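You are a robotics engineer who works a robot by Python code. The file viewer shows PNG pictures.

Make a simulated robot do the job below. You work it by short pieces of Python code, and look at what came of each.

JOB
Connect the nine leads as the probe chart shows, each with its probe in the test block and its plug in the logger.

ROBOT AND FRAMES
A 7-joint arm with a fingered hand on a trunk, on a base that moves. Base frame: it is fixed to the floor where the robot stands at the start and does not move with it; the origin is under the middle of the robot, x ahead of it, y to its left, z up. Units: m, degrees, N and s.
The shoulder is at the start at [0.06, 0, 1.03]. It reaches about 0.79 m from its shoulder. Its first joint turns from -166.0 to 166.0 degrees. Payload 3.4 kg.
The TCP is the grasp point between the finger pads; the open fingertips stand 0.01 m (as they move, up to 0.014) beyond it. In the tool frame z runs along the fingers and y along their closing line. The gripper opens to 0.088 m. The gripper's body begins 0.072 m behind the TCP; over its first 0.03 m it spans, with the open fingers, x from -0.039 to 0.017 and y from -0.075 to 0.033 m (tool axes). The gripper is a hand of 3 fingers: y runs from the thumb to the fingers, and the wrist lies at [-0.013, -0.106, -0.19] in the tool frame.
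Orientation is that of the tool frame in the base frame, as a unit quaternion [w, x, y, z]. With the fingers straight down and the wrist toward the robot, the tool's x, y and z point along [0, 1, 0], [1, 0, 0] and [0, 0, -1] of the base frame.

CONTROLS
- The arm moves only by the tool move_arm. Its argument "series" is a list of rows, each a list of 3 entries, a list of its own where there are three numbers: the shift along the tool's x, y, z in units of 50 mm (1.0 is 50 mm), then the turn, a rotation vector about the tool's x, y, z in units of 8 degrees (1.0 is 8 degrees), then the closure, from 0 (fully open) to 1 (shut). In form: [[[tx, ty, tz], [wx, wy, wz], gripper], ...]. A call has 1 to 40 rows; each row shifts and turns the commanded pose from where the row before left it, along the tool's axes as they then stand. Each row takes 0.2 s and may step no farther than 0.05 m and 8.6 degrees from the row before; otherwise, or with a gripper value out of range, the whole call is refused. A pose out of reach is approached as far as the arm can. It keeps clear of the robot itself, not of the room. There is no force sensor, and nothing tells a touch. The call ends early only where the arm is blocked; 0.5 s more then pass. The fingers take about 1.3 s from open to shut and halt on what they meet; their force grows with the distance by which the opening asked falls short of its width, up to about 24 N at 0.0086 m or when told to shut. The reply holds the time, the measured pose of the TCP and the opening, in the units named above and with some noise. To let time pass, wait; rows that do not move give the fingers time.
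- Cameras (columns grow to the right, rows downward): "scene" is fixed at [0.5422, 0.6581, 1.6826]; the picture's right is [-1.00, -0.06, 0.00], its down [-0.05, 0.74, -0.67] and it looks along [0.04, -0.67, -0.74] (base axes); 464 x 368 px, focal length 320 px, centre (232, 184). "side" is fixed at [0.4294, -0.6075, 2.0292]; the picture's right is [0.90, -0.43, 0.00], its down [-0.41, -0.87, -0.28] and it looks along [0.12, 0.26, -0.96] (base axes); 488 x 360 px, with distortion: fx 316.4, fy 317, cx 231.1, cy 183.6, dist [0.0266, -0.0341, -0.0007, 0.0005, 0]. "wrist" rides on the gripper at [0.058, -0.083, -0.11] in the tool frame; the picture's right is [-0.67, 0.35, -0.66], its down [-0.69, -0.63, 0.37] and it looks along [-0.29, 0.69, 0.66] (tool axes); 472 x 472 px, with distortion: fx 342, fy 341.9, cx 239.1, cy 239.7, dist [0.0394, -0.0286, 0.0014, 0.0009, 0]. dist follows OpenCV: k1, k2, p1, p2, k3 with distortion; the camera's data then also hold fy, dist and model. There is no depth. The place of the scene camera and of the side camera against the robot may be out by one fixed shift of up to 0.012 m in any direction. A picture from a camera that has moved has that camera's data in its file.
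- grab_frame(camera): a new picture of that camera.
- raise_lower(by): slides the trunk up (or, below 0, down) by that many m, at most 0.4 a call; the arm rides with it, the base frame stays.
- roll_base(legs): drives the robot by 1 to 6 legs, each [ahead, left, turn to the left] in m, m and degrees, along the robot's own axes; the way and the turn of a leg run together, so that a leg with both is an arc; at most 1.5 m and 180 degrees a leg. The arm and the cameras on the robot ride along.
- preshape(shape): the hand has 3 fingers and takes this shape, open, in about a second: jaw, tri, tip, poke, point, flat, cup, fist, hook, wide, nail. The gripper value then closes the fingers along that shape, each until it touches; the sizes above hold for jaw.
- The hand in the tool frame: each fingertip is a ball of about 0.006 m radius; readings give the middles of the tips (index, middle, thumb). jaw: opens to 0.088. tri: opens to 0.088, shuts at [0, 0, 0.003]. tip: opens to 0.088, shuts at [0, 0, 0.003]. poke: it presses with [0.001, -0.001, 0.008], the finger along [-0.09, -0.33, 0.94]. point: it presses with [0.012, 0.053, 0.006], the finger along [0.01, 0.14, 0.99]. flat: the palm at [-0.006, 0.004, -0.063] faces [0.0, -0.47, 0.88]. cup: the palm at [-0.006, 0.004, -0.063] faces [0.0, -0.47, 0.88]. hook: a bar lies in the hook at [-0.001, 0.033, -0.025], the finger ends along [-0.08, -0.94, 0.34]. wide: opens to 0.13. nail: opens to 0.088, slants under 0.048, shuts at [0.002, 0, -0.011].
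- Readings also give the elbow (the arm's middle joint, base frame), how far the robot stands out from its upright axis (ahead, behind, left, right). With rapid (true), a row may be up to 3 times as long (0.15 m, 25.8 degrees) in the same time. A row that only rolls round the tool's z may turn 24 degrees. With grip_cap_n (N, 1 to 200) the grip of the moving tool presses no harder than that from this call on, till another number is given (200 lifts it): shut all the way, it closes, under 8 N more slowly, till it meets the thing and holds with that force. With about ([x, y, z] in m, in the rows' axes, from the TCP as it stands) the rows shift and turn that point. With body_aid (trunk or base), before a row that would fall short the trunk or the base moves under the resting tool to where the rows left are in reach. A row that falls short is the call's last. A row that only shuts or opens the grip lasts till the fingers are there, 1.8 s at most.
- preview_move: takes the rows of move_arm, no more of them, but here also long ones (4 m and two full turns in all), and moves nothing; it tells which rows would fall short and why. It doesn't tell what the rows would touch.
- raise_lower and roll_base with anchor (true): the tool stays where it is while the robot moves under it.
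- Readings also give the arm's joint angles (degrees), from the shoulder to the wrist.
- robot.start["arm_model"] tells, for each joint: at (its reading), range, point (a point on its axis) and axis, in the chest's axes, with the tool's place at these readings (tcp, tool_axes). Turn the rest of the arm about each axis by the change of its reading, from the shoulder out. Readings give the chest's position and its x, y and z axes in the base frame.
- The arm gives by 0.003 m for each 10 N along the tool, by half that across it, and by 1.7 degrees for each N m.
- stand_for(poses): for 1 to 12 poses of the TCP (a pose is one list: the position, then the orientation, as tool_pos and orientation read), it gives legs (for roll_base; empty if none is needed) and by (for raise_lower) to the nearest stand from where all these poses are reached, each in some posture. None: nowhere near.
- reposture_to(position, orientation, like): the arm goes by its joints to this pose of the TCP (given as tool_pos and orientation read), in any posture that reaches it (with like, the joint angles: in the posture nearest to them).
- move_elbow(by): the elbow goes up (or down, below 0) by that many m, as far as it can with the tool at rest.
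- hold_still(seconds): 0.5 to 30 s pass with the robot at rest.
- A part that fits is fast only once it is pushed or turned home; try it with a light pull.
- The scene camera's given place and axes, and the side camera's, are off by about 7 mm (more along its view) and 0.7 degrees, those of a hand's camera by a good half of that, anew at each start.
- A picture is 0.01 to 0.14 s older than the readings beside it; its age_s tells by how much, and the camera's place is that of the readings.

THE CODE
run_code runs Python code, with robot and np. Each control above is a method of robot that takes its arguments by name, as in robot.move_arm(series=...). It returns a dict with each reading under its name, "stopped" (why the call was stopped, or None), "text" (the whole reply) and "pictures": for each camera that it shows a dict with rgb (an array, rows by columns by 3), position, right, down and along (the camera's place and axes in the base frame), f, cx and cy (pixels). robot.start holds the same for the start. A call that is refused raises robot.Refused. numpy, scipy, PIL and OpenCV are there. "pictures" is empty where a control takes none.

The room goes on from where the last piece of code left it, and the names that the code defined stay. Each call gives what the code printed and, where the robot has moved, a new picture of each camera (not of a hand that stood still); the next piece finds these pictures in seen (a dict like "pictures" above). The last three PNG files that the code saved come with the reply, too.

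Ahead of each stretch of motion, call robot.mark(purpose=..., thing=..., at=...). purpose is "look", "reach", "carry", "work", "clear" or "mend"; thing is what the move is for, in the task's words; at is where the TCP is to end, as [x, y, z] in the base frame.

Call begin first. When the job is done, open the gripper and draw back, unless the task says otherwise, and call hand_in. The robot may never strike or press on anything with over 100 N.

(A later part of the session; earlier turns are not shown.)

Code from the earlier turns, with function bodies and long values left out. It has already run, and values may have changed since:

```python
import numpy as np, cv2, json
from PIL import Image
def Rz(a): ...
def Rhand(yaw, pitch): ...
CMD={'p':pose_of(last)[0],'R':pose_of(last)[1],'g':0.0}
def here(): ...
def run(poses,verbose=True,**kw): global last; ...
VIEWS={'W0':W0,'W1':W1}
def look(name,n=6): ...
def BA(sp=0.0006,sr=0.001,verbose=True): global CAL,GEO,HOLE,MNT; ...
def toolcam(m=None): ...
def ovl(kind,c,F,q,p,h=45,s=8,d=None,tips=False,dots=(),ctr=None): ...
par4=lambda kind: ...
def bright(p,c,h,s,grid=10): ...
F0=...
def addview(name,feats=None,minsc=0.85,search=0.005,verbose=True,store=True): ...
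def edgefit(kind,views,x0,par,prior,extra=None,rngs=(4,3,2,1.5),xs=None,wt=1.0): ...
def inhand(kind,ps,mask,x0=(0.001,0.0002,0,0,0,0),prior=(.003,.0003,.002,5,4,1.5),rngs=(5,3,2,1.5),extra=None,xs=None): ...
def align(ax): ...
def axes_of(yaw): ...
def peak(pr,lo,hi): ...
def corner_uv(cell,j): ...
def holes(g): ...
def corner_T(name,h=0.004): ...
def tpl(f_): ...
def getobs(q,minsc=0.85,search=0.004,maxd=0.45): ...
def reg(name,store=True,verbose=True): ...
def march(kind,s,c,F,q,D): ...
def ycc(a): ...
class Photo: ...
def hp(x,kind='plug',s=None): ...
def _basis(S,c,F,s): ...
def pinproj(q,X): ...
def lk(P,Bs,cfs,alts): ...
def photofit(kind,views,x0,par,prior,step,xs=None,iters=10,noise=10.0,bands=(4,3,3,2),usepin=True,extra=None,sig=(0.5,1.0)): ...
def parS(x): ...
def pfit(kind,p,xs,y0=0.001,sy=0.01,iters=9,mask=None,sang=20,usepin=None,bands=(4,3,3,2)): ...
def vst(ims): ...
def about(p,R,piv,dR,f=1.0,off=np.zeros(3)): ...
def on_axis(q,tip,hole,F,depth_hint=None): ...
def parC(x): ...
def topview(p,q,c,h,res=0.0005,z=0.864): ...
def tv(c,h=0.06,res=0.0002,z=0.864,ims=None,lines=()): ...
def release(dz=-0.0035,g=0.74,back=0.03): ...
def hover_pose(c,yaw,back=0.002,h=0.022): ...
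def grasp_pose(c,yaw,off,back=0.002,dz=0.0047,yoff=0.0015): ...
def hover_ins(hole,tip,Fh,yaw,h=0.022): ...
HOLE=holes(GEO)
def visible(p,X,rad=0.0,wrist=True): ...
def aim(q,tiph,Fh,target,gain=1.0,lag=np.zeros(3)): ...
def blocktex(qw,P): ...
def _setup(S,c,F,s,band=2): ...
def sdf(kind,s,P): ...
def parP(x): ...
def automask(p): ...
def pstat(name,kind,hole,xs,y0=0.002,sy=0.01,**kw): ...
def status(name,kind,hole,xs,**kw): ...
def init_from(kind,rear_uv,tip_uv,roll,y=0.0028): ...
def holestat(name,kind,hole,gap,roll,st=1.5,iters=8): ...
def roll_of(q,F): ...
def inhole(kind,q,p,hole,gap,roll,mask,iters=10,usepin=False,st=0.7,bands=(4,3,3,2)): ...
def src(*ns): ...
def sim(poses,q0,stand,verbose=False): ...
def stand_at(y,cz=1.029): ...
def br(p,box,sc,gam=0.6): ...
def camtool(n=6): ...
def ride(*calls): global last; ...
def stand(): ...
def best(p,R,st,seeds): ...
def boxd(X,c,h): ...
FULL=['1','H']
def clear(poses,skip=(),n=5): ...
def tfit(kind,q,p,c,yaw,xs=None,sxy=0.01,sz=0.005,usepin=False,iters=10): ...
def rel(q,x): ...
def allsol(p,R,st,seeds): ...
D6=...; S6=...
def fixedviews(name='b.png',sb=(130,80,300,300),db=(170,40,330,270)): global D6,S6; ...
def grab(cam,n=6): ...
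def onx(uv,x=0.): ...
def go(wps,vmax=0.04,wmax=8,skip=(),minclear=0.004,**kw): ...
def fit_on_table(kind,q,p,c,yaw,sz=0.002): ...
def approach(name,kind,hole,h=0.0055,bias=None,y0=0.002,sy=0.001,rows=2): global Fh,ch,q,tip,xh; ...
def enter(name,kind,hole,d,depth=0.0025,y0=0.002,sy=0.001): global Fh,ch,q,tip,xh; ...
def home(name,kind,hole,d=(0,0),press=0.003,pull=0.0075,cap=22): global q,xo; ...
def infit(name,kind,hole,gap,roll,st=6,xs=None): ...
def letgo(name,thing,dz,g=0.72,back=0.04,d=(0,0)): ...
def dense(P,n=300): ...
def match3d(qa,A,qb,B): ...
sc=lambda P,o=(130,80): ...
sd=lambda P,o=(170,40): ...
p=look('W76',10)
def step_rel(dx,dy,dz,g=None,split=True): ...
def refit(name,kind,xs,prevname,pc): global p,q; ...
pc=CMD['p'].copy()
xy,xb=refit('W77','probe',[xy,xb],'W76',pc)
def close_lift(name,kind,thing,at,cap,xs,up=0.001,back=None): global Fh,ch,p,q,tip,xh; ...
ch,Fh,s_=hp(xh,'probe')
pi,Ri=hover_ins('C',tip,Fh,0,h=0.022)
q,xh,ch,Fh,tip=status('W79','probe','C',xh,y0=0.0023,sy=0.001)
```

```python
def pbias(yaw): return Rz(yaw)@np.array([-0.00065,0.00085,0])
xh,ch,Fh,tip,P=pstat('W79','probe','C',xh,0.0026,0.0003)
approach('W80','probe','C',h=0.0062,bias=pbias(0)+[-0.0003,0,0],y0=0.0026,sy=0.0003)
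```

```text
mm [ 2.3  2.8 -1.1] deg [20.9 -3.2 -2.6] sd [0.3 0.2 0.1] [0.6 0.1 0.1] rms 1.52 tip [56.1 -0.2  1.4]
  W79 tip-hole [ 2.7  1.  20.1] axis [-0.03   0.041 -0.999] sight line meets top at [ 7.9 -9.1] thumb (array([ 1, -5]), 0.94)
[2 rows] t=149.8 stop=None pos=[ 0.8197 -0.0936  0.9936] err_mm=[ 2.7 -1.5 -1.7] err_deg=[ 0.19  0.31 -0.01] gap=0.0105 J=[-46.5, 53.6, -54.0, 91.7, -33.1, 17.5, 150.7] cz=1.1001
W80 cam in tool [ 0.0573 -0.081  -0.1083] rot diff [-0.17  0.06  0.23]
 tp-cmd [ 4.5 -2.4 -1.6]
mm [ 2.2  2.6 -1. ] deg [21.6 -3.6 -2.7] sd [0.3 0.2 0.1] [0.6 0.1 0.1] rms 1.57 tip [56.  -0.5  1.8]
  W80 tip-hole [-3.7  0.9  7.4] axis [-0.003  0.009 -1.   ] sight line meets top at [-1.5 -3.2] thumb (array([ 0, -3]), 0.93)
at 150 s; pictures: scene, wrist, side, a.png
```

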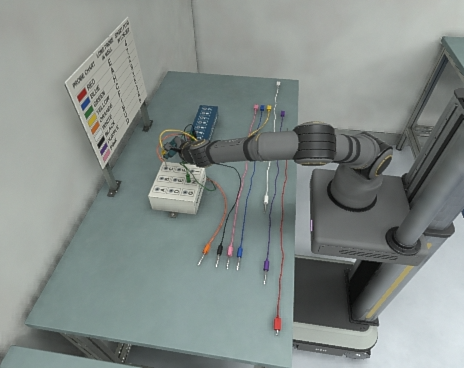

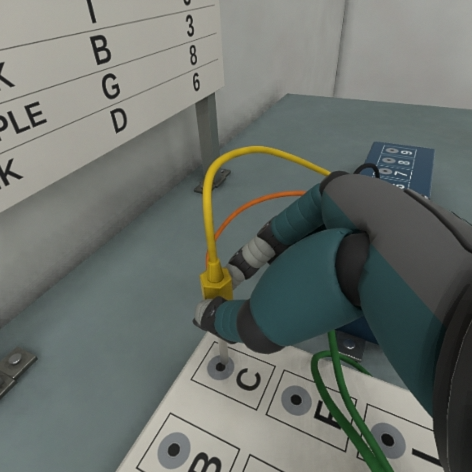

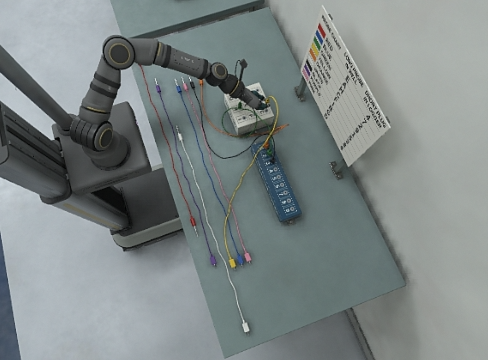

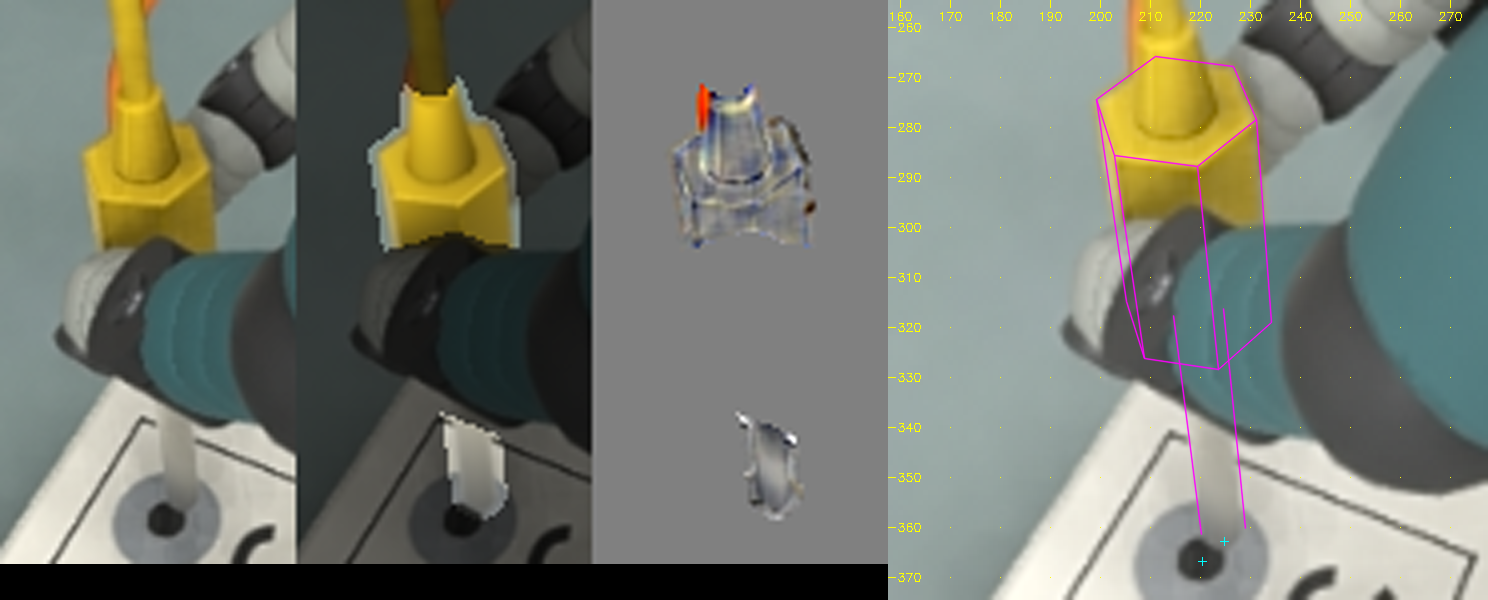

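```python
def nudge(name,kind,hole,target,y0=0.0026,sy=0.0003,gain=1.0):
    global q,xh,ch,Fh,tip
    e=HOLE[hole]+target-(q['tp']+q['tR']@tip); p0,R0,_=here(); e[:2]*=gain
    run([(p0+e,R0,1)]); q,xh,ch,Fh,tip=status(name,kind,hole,xh,y0=y0,sy=sy)
nudge('W81','probe','C',pbias(0)+[0,0,0.0048])
```

```text
[1 rows] t=150.6 stop=None pos=[ 0.8207 -0.094   0.9905] err_mm=[ 0.6 -1.9 -2.2] err_deg=[ 0.19  0.31 -0.01] gap=0.0105 J=[-46.0, 54.2, -53.6, 90.9, -32.8, 17.6, 150.7] cz=1.1001
W81 cam in tool [ 0.0597 -0.0833 -0.1088] rot diff [-0.17  0.07  0.11]
 tp-cmd [ 3.6 -2.3 -1.7]
mm [ 2.4  2.7 -1. ] deg [21.7 -3.4 -2.9] sd [0.4 0.2 0.1] [0.6 0.1 0.1] rms 1.46 tip [56.2 -0.5  1.6]
  W81 tip-hole [-1.3  0.9  4.5] axis [-0.001  0.01  -1.   ] sight line meets top at [ 0.  -1.5] thumb (array([ 0, -3]), 0.93)
at 151 s; pictures: scene, wrist, side, a.png
```

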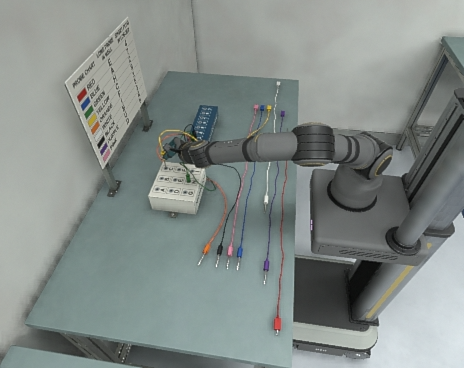

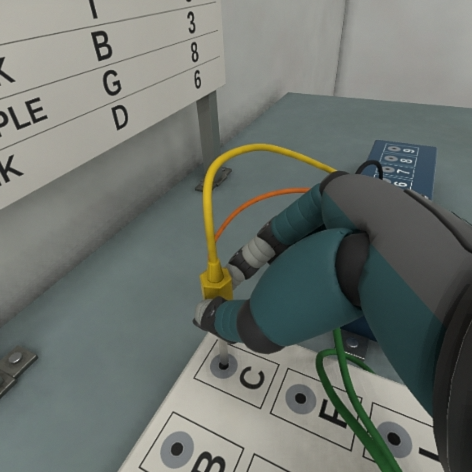

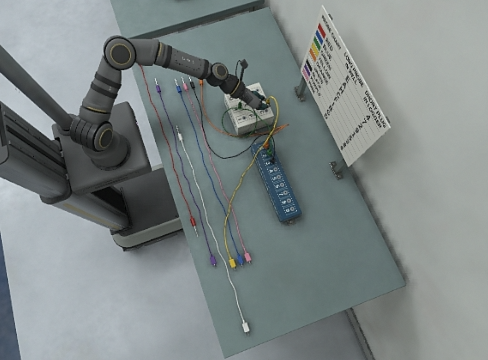

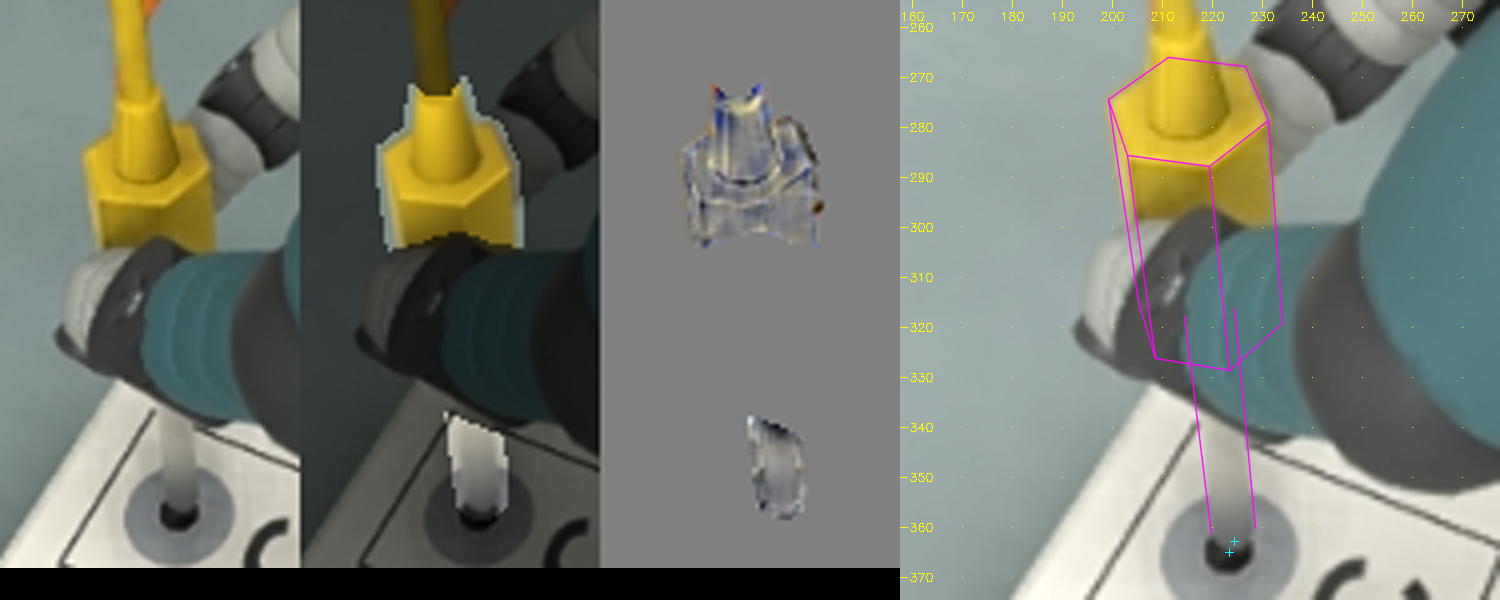

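```python
robot.mark(purpose='work',thing='yellow probe in well C',at=list(HOLE['C']+[0,0,0.018]))
enter('W82','probe','C',[0.0006,0.0],depth=0.002,y0=0.0026,sy=0.0003)
```

```text
[2 rows] t=151.6 stop=None pos=[ 0.8224 -0.093   0.9854] err_mm=[ 1.7 -0.9 -0.8] err_deg=[ 0.34  0.3  -0.07] gap=0.0103 J=[-46.1, 55.5, -53.8, 90.8, -32.5, 17.1, 151.5] cz=1.1001
W82 cam in tool [ 0.0572 -0.0809 -0.108 ] rot diff [-0.05 -0.05  0.03]
 tp-cmd [ 3.3 -1.5 -2.1]
mm [ 2.5  2.6 -0.8] deg [20.6 -2.4 -1.6] sd [0.4 0.2 0.1] [0.6 0.1 0.2] rms 1.53 tip [56.4  0.7  1.2]
  W82 tip-hole [-0.6  0.4 -2.6] axis [ 0.013 -0.014 -1.   ] sight line meets top at [-1.4  1.8] thumb (array([ 2, -4]), 0.94)
at 152 s; pictures: scene, wrist, side, a.png
```

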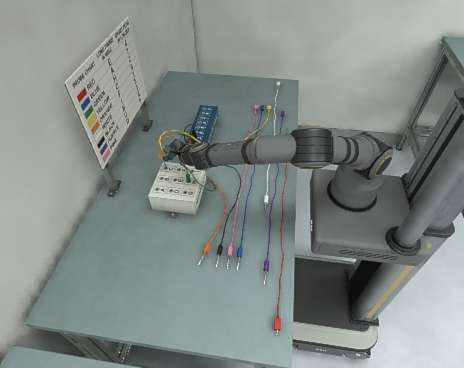

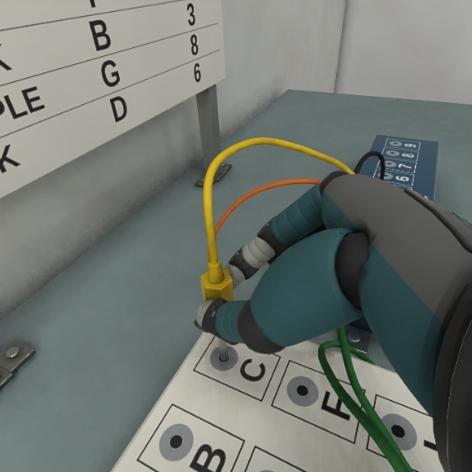

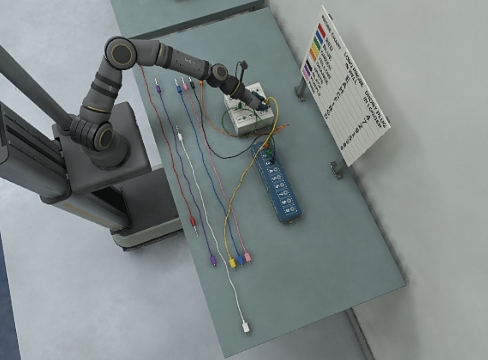

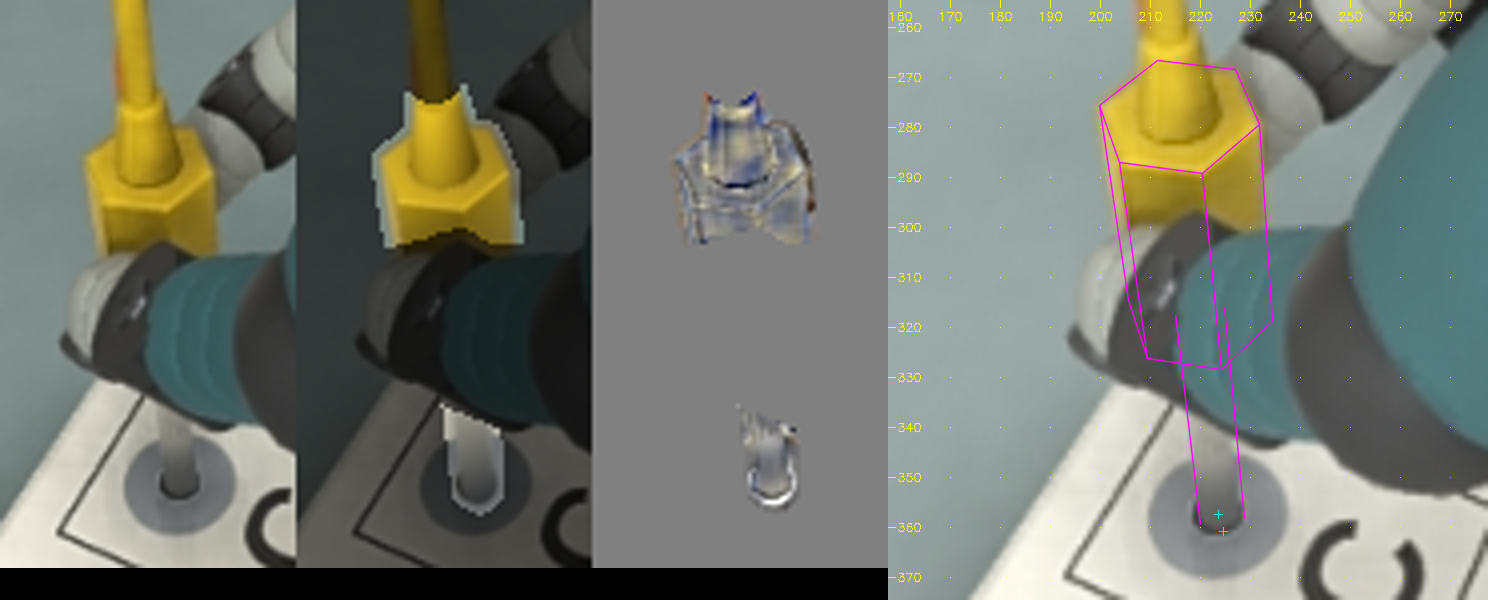

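```python
p0,R0,_=here(); d=np.array([0.0009,-0.0002,0]); ro=roll_of(q,Fh)
run([(p0+d+[0,0,-z],R0,1) for z in(0.006,0.016,0.027)],grip_cap_n=16)
q,xo=holestat('W83','probe','C',0.0125,ro,st=1.5); x_,c_,F_=infit('W83','probe','C',xo[2],xo[3])
```

```text
[3 rows] t=152.8 stop=None pos=[ 0.8233 -0.0935  0.9601] err_mm=[ 1.7 -1.2  0.9] err_deg=[ 0.49  0.05 -0.12] gap=0.0111 J=[-46.3, 60.1, -54.3, 90.2, -31.1, 15.2, 154.2] cz=1.1001
W83 cam in tool [ 0.0582 -0.083  -0.1094] rot diff [ 0.14  0.24 -0.04]
 tp-cmd [ 3.4 -0.9  0.9]
  try 15.3 1.48  try 15.1 1.48
 in hole: lateral [0.  0.1] gap mm 15.1 +- 0.5 roll,tilt [-202.7   -0.9   -0.1] rms 1.48 centre in F0 [ 1.   3.8 -1.1]
 thumb (array([ 2, -6]), 0.94)
 free tilt: lat [-0.  0.] gap 15.3 ang [-202.8   -0.9   -0.1] sd [0.6 0.5 0.3] rms 1.48 centre off axis [-0.1  0.7] in F0 [ 0.8  3.6 -1.1]
at 153 s; pictures: scene, wrist, side, a.png
```

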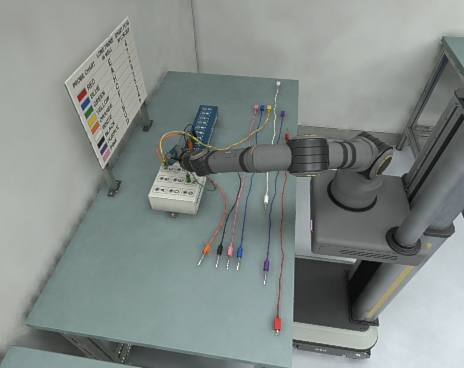

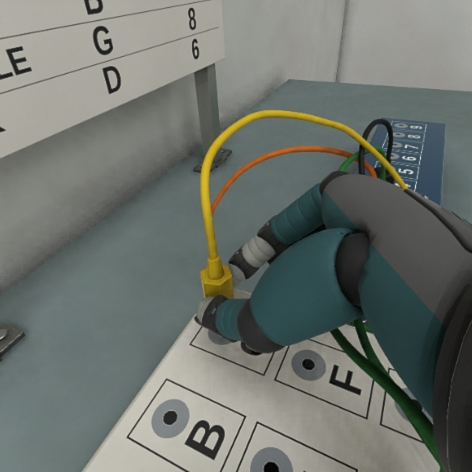

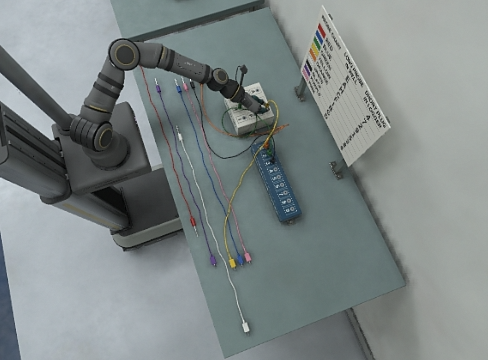

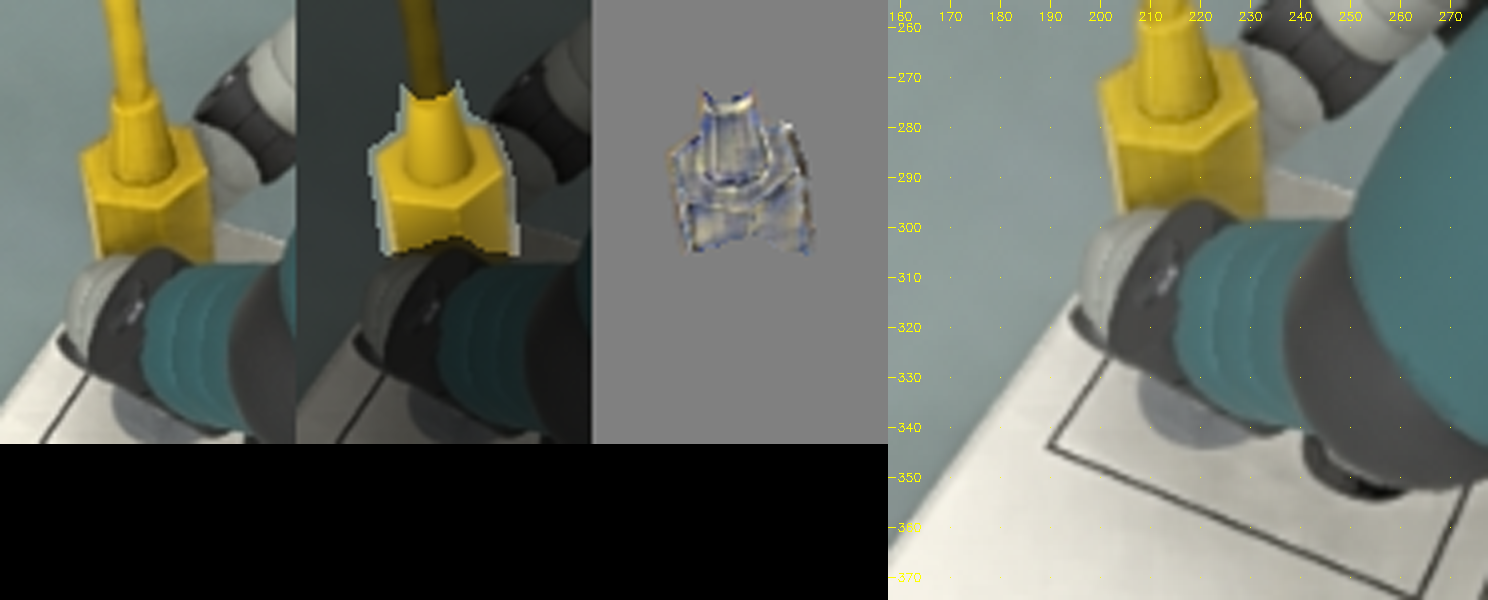

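```python
p0,R0,_=here(); d=np.array([0.0002,-0.0004,0])
run([(p0+d+[0,0,-z],R0,1) for z in(0.008,0.015,0.0195)],grip_cap_n=20)
q,xo=holestat('W84','probe','C',0.0,xo[3],st=1.0); x_,c_,F_=infit('W84','probe','C',xo[2],xo[3])
```

```text
[3 rows] t=153.9 stop=None pos=[ 0.8235 -0.0939  0.9439] err_mm=[ 1.7 -1.2  4.2] err_deg=[0.4  0.05 0.09] gap=0.0096 J=[-47.2, 64.7, -56.3, 89.5, -24.0, 13.2, 151.2] cz=1.1003
W84 cam in tool [ 0.0577 -0.0832 -0.1097] rot diff [0.07 0.14 0.22]
 tp-cmd [ 3.1 -1.2  4.1]
  try 0.4 1.65  try 0.4 1.66
 in hole: lateral [0. 0.] gap mm 0.4 +- 0.4 roll,tilt [-202.    -0.3    0.2] rms 1.65 centre in F0 [-0.6  3.5 -1.4]
 thumb (array([ 2, -8]), 0.94)
 free tilt: lat [-0.1  0. ] gap 0.5 ang [-202.    -0.3    0.2] sd [0.6 0.6 0.4] rms 1.65 centre off axis [0.1 0.2] in F0 [-0.7  3.5 -1.3]
at 154 s; pictures: scene, wrist, side, a.png
```

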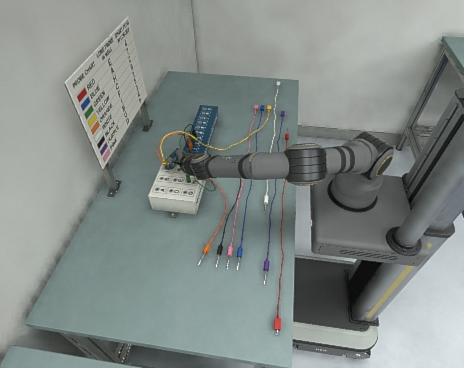

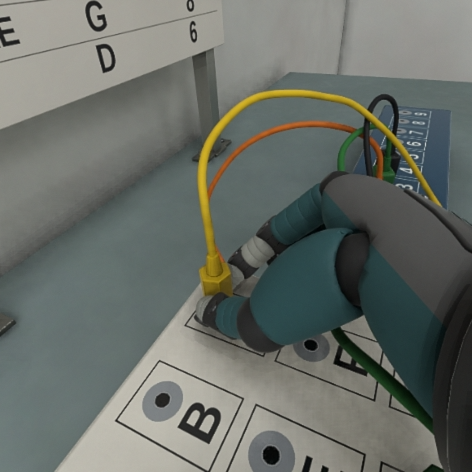

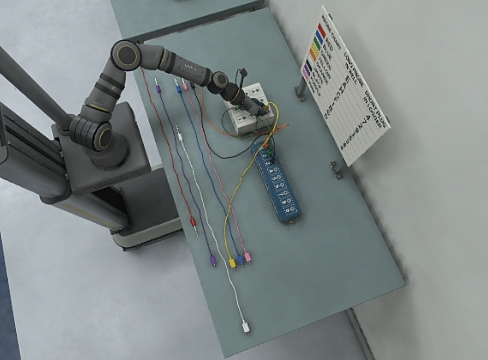

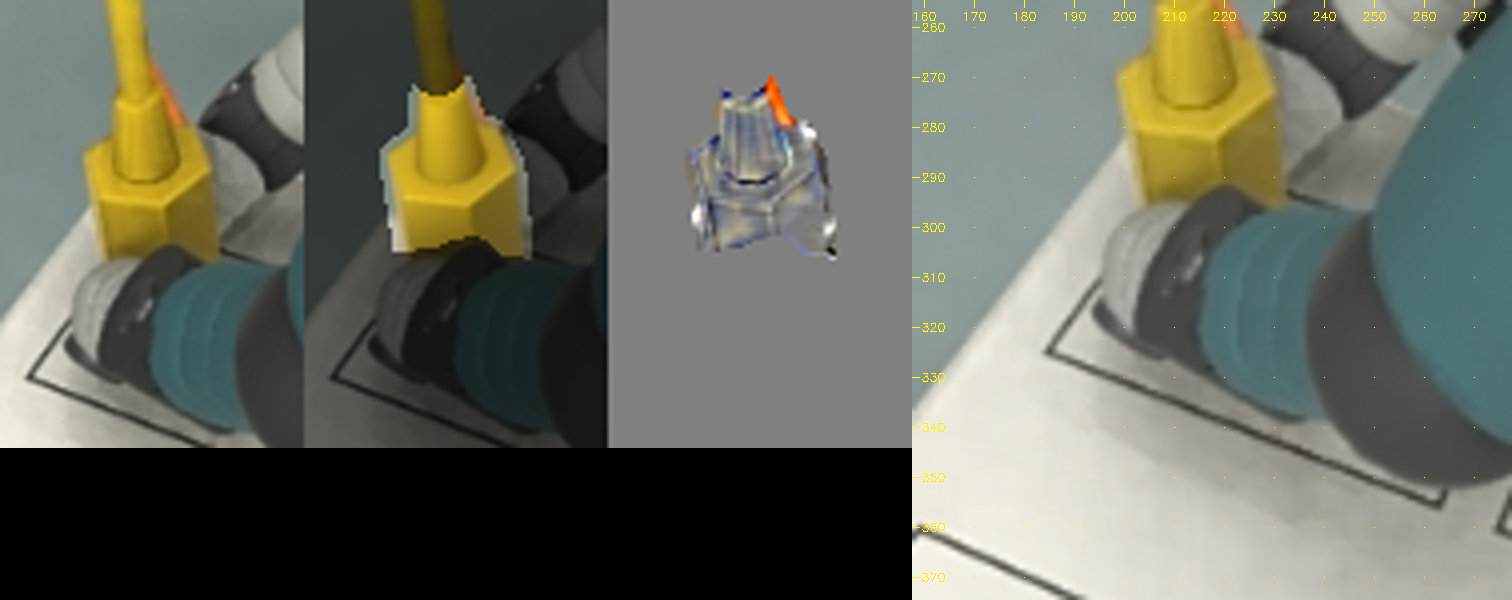

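```python
p0,R0,_=here()
run([(p0+[0,0,-0.002],R0,1)])
q,xo=holestat('W85','probe','C',0.0,xo[3],st=1.0)
run([(p0+[0,-0.0003,0.004],R0,1),(p0+[-0.0003,-0.0006,0.0095],R0,1)])
q,xo=holestat('W86','probe','C',0.0,xo[3],st=1.0)
```

```text
[1 rows] t=154.2 stop=None pos=[ 0.8234 -0.0939  0.9438] err_mm=[ 1.6 -1.2  6.1] err_deg=[ 0.34 -0.1  -0.06] gap=0.0096 J=[-47.2, 64.7, -56.4, 89.6, -23.9, 13.1, 151.1] cz=1.1001
W85 cam in tool [ 0.0579 -0.083  -0.1097] rot diff [-0.03  0.07  0.02]
 tp-cmd [ 3.1 -1.3  5.9]
  try 0.3 1.65  try 0.2 1.68
 in hole: lateral [0. 0.] gap mm 0.3 +- 0.4 roll,tilt [-202.    -0.3    0.2] rms 1.65 centre in F0 [-0.7  3.5 -1.4]
 thumb (array([ 2, -8]), 0.93)
[2 rows] t=155.0 stop=None pos=[ 0.8246 -0.0946  0.9465] err_mm=[ 3.1 -1.3 -2.7] err_deg=[ 0.44  0.41 -0.03] gap=0.0092 J=[-47.0, 63.6, -56.1, 89.7, -24.0, 13.6, 150.1] cz=1.1005
W86 cam in tool [ 0.0582 -0.0836 -0.1098] rot diff [ 0.02 -0.    0.15]
 tp-cmd [ 4.1 -0.8 -3.2]
  try 0.1 1.72  try 0.3 1.73
 in hole: lateral [0. 0.] gap mm 0.1 +- 0.4 roll,tilt [-201.8    0.2    0.4] rms 1.72 centre in F0 [ 1.8  3.4 -0.6]
 thumb (array([ 4, -7]), 0.94)
at 155 s; pictures: scene, wrist, side, a.png
```

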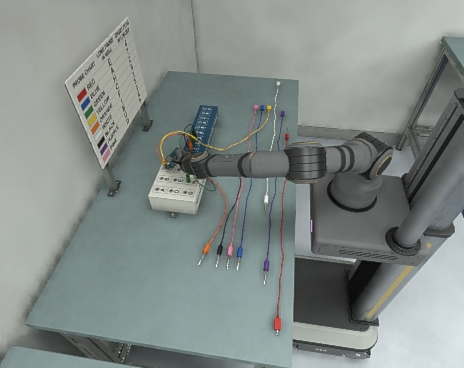

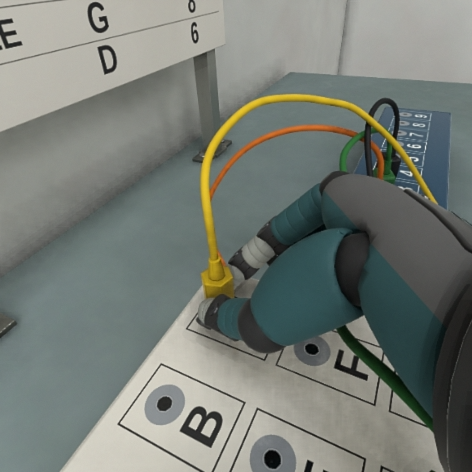

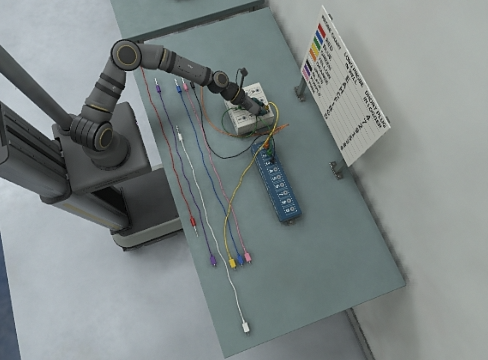

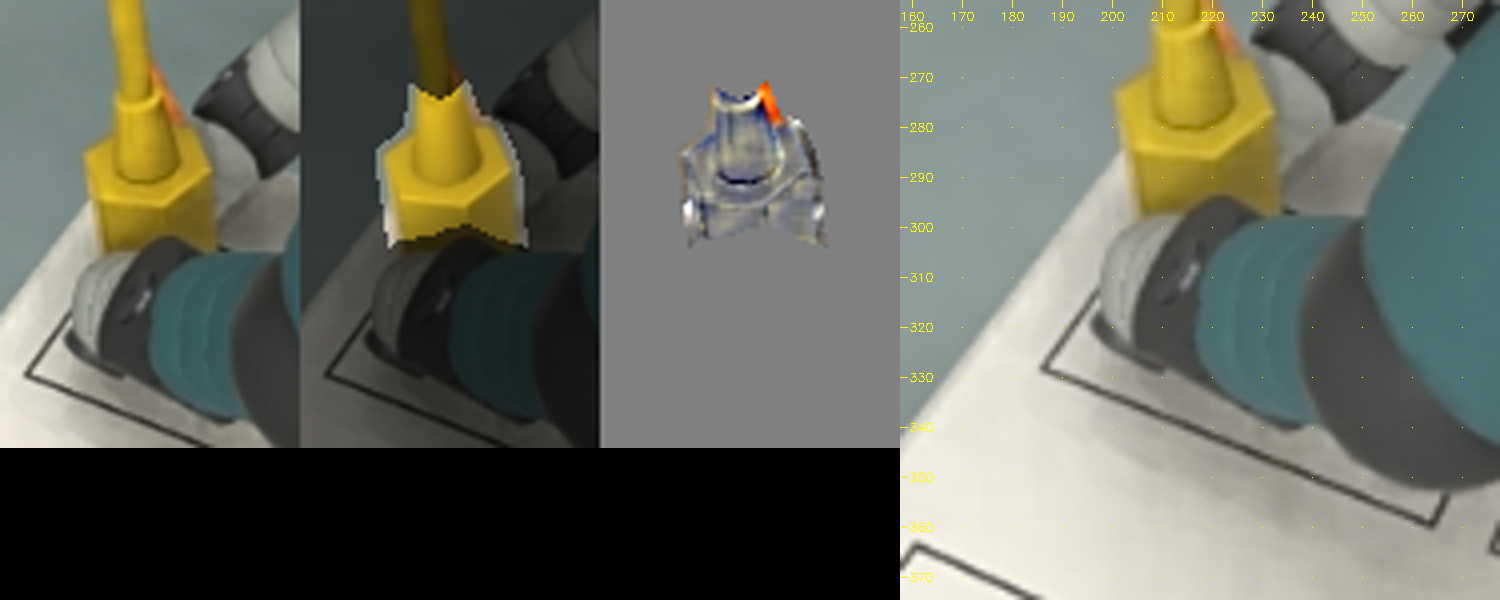

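```python
p0,R0,_=here()
run([(p0+[-0.0002,0,0.003],R0,1)])
q,xo=holestat('W87','probe','C',0.0005,xo[3],st=1.0)
```

```text
[1 rows] t=155.8 stop=None pos=[ 0.8242 -0.0939  0.9486] err_mm=[ 2.9 -0.6 -3.6] err_deg=[ 0.44  0.41 -0.03] gap=0.0088 J=[-47.0, 63.1, -56.0, 89.7, -24.0, 13.9, 149.7] cz=1.1007
W87 cam in tool [ 0.0594 -0.0835 -0.1102] rot diff [0.01 0.14 0.03]
 tp-cmd [ 5.  -0.5 -3.7]
  try 2.0 1.66  try 2.1 1.67
 in hole: lateral [0.2 0.2] gap mm 2.0 +- 0.4 roll,tilt [-200.1   -0.1    0.7] rms 1.66 centre in F0 [ 2.4  3.4 -0.1]
 thumb (array([ 5, -5]), 0.92)
at 156 s; pictures: scene, wrist, side, a.png
```

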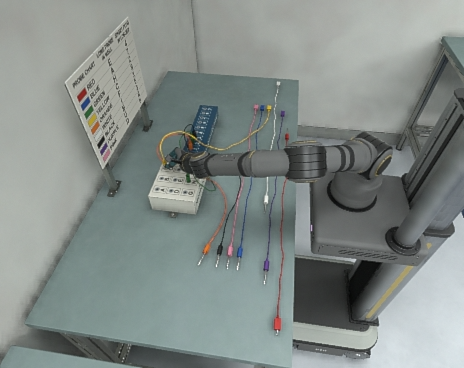

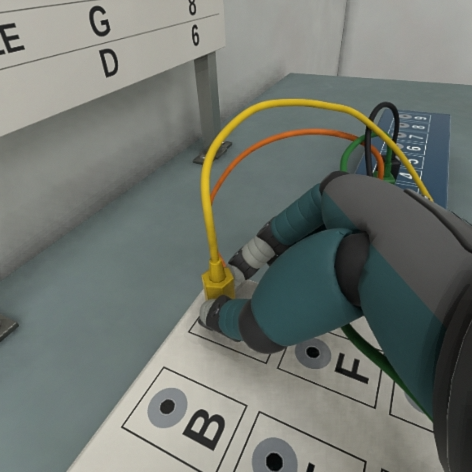

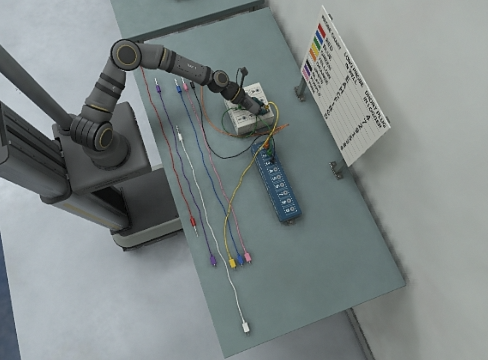

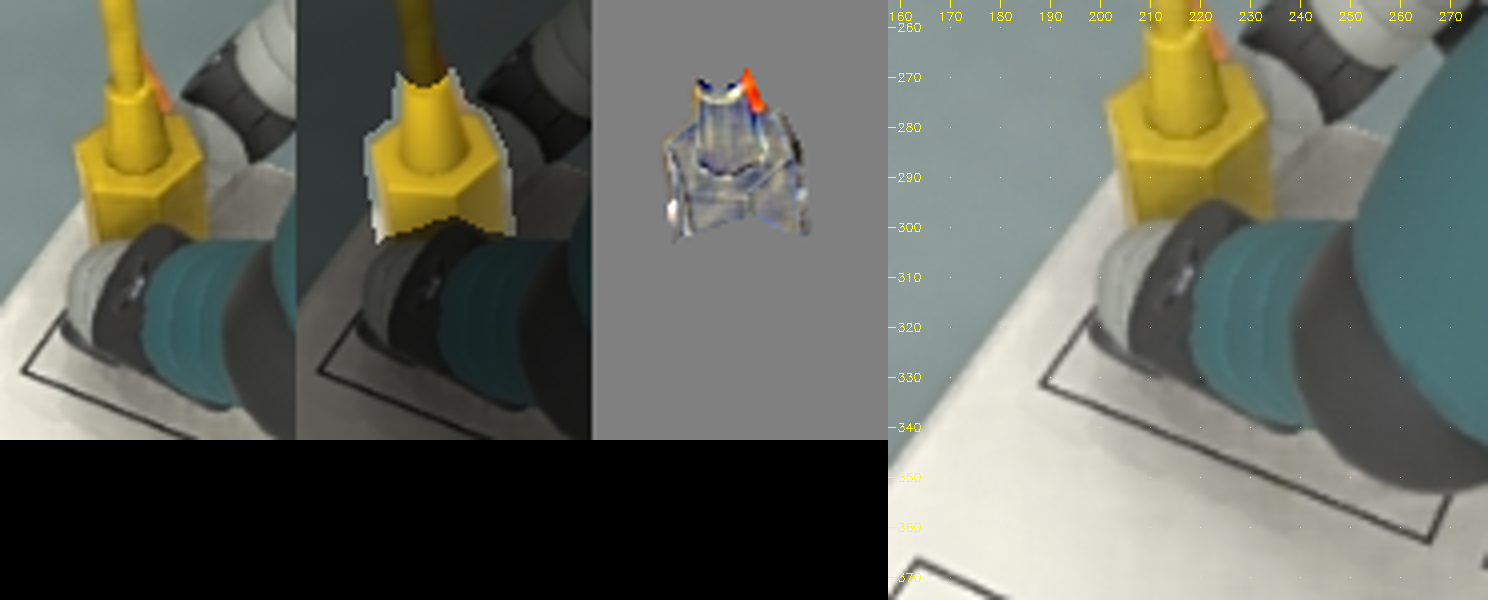

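```python
p0,R0,_=here()
run([(np.r_[p0[:2]+[0.0003,0.0004],0.944],R0,1),(np.r_[p0[:2]+[0.0005,0.0006],0.9385],R0,1)])
q=letgo('W88','yellow probe in well C',0.004,g=0.76,back=0.05)
FULL.append('C')
infit('W88','probe','C',0.0,-202,st=2)
Image.fromarray(bright(VIEWS['W88'],(200,340),125,4,20)).save('a.png')
fixedviews()
Image.fromarray(tv((0.60,0.17),0.10,0.0003,0.866,(S6,D6))).save('c.png')
```

```text
[2 rows] t=156.5 stop=None pos=[ 0.8221 -0.0944  0.9429] err_mm=[ 0.3 -1.7  4.4] err_deg=[ 0.23 -0.06 -0.11] gap=0.0087 J=[-47.4, 64.9, -56.7, 89.7, -23.4, 13.2, 150.8] cz=1.1004
[6 rows] t=158.9 stop=None pos=[ 0.7878 -0.0915  0.9758] err_mm=[ 3.2 -0.6 -0. ] err_deg=[ 0.38  0.3  -0.17] gap=0.0196 J=[-55.3, 57.3, -61.7, 101.3, -24.5, 11.1, 148.7] cz=1.1004
W88 cam in tool [ 0.0598 -0.0821 -0.1095] rot diff [ 0.11 -0.07 -0.02]
W88 reg 16 feats {} d [-0.1 -0.1 -1.2] [ 0.02  0.07 -0.02] sd [0.1 0.1 0.1] tp-cmd [ 5.  -1.8 -0. ]
 free tilt: lat [0.2 0.2] gap -0.0 ang [-205.9    0.3    0. ] sd [0.6 0.3 0.3] rms 1.59 centre off axis [0.2 0. ] in F0 [ 33.5   3.3 -35.2]
at 159 s; pictures: scene, wrist, side, a.png, b.png, c.png
```

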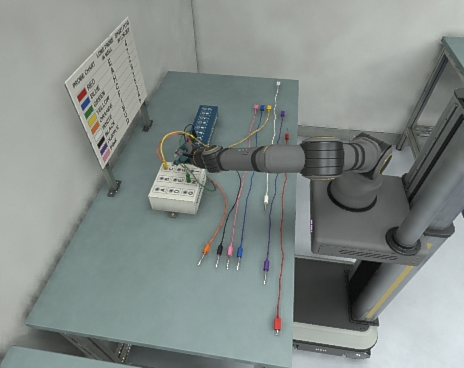

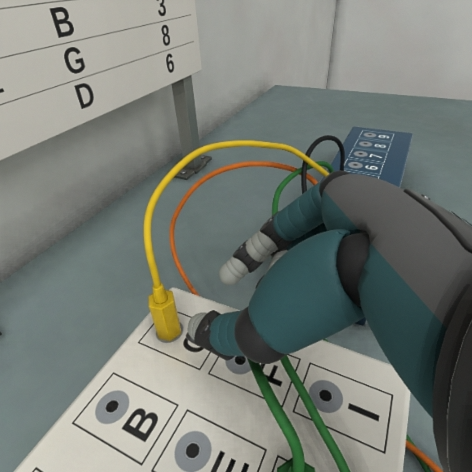

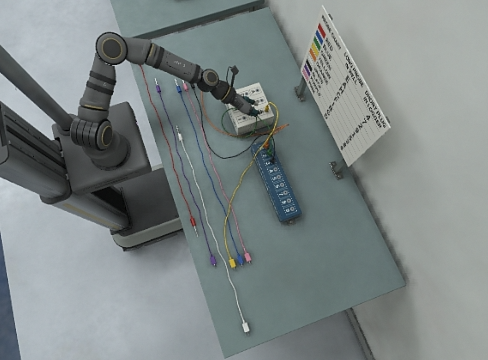

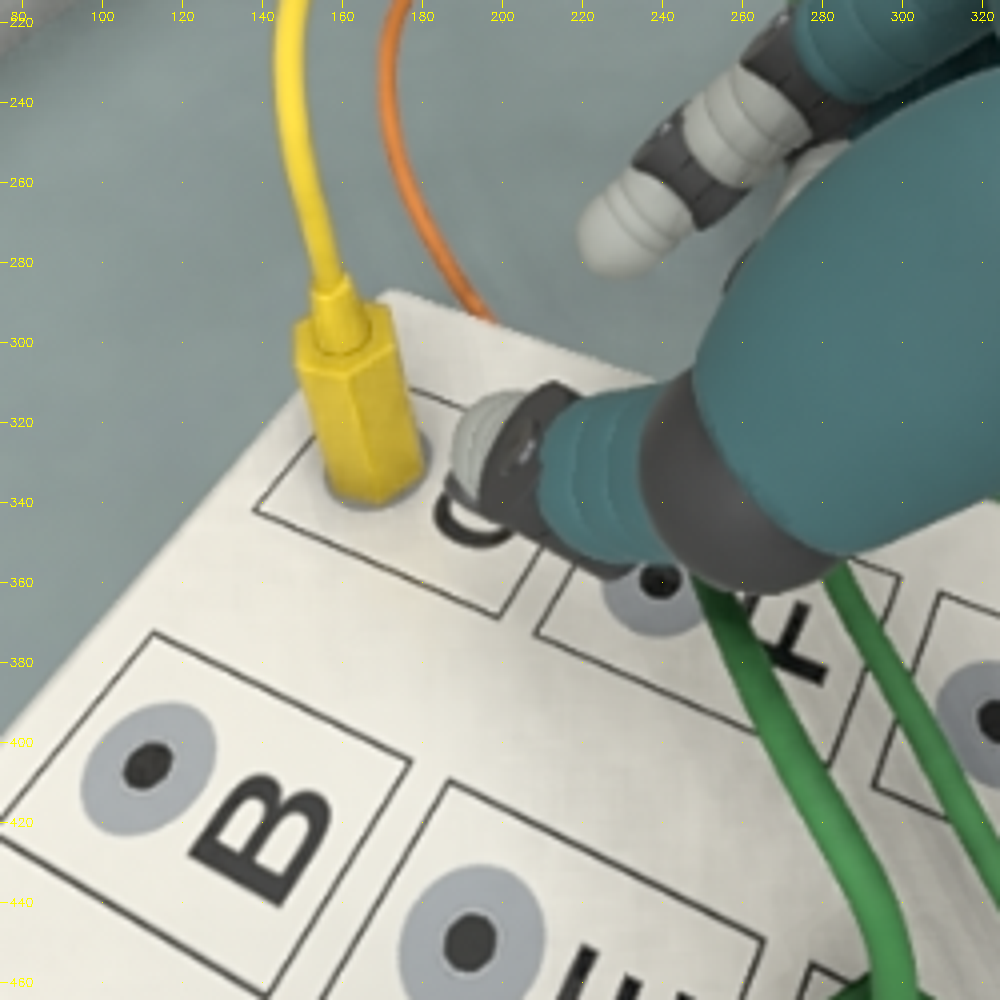

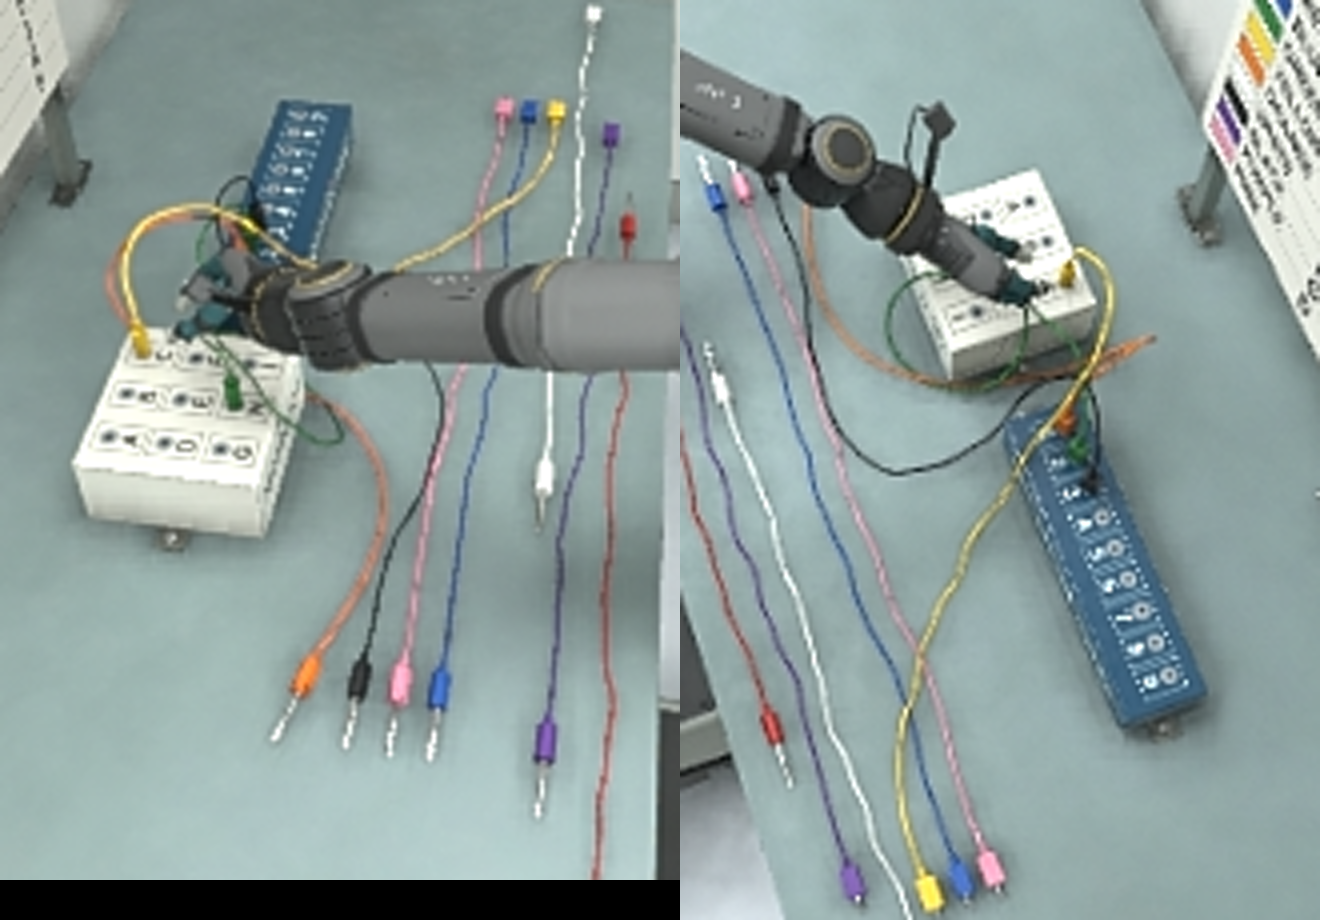

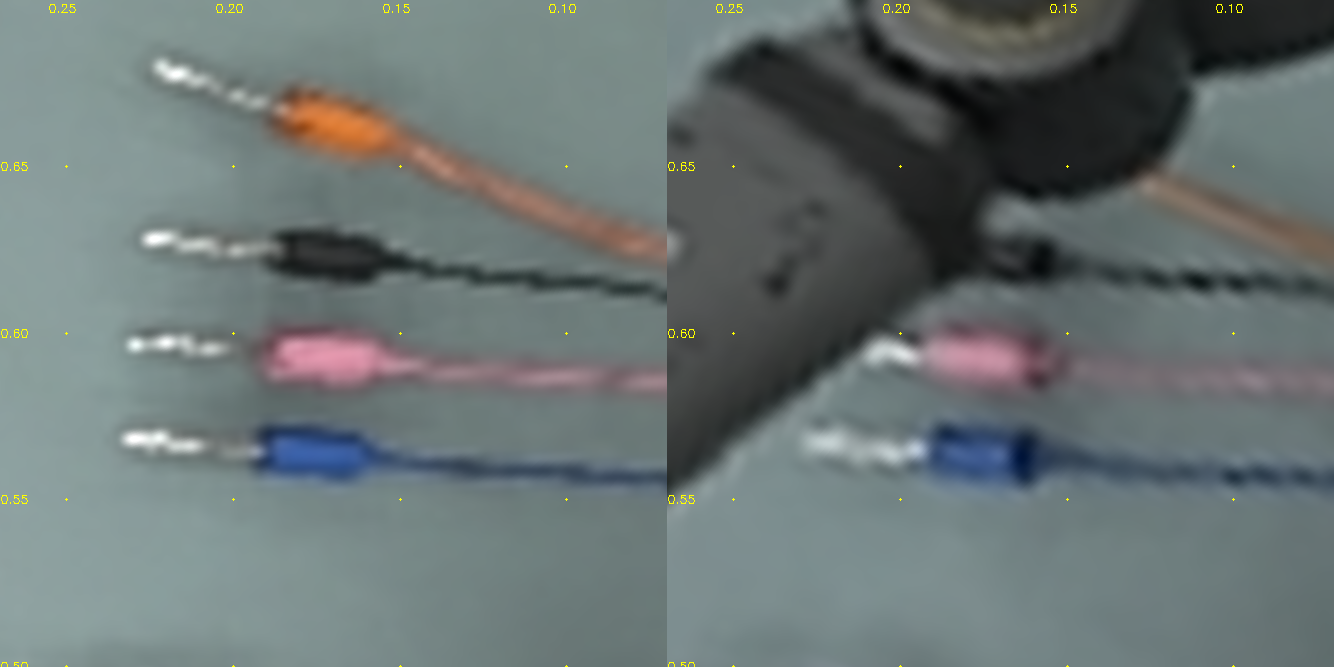

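```python
c=np.array([0.6205,0.1745]); yaw=85
OFF=np.array([0.003,-0.0025,0.0])
ph,Rh=hover_pose(c,yaw,h=0.017); ph=ph-Rh[:,1]*0.001
robot.mark(purpose='reach',thing='black probe',at=list(ph))
go([(np.array([0.745,-0.075,1.025]),Rhand(-8,50),0.76),(np.array([0.635,0.03,1.01]),Rhand(-55,85),0.76),(ph+[-0.003,-0.03,0.035],Rhand(-88,126),0.76),(ph,Rh,0.76)])
p=look('W89',10); q=reg('W89')
xy,a=fit_on_table('probe',q,p,c,yaw); rel(q,xy)
xb,b=fit_on_table('probe',q,p,[0.590,0.177],yaw); rel(q,xb)
xo_,b2=fit_on_table('probe',q,p,[0.66,0.173],70); rel(q,xo_)
Image.fromarray(vst([a,b,b2])).save('a.png'); print(p['tips'])
```

```text
clear mm: [(-13, 'cam', 'block', 17), (17, 'tcp', 'table', 17), (20, 'thumb', 'H', 0), (23, 'thumb2', 'H', 0), (27, 'thumb2', 'table', 17)]
[18 rows] t=163.1 stop=None pos=[0.6218 0.1665 0.8873] err_mm=[ 4.  -2.3  2.7] err_deg=[-1.85 -1.3  -0.57] gap=0.0196 J=[-25.2, 58.4, -23.4, 75.9, 56.4, 96.2, 150.7] cz=1.0998
W89 cam in tool [ 0.0587 -0.0833 -0.1108] rot diff [0.13 0.01 0.07]
W89 no features; tp-cmd [ 4.  -3.6  2.7]
edge [ 0.6204  0.1751  0.8656 84.5602] 0.25 86  photo [ 0.6215  0.1729  0.8667 84.6934] sd [0.0003 0.0005 0.0002 0.1705] rms 1.16
centre in F0 [  6.1   1.5 -18.2]
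edge [ 0.5895  0.1789  0.8647 84.0923] 0.26 111  photo [ 0.5892  0.1794  0.8645 83.8714] sd [0.0004 0.0005 0.0003 0.2965] rms 1.73
centre in F0 [  9.5  34.3 -19.5]
edge [ 0.6603  0.1749  0.8653 72.6857] 0.25 162  photo [ 0.6605  0.174   0.8658 72.7835] sd [0.0001 0.0003 0.0002 0.0983] rms 1.44
centre in F0 [ 11.  -37.2 -19.8]
[[ 0.0001  0.0168  0.0038]
 [-0.0074 -0.0039 -0.0395]
 [-0.0001 -0.0169  0.0027]]
at 163 s; pictures: scene, wrist, side
```

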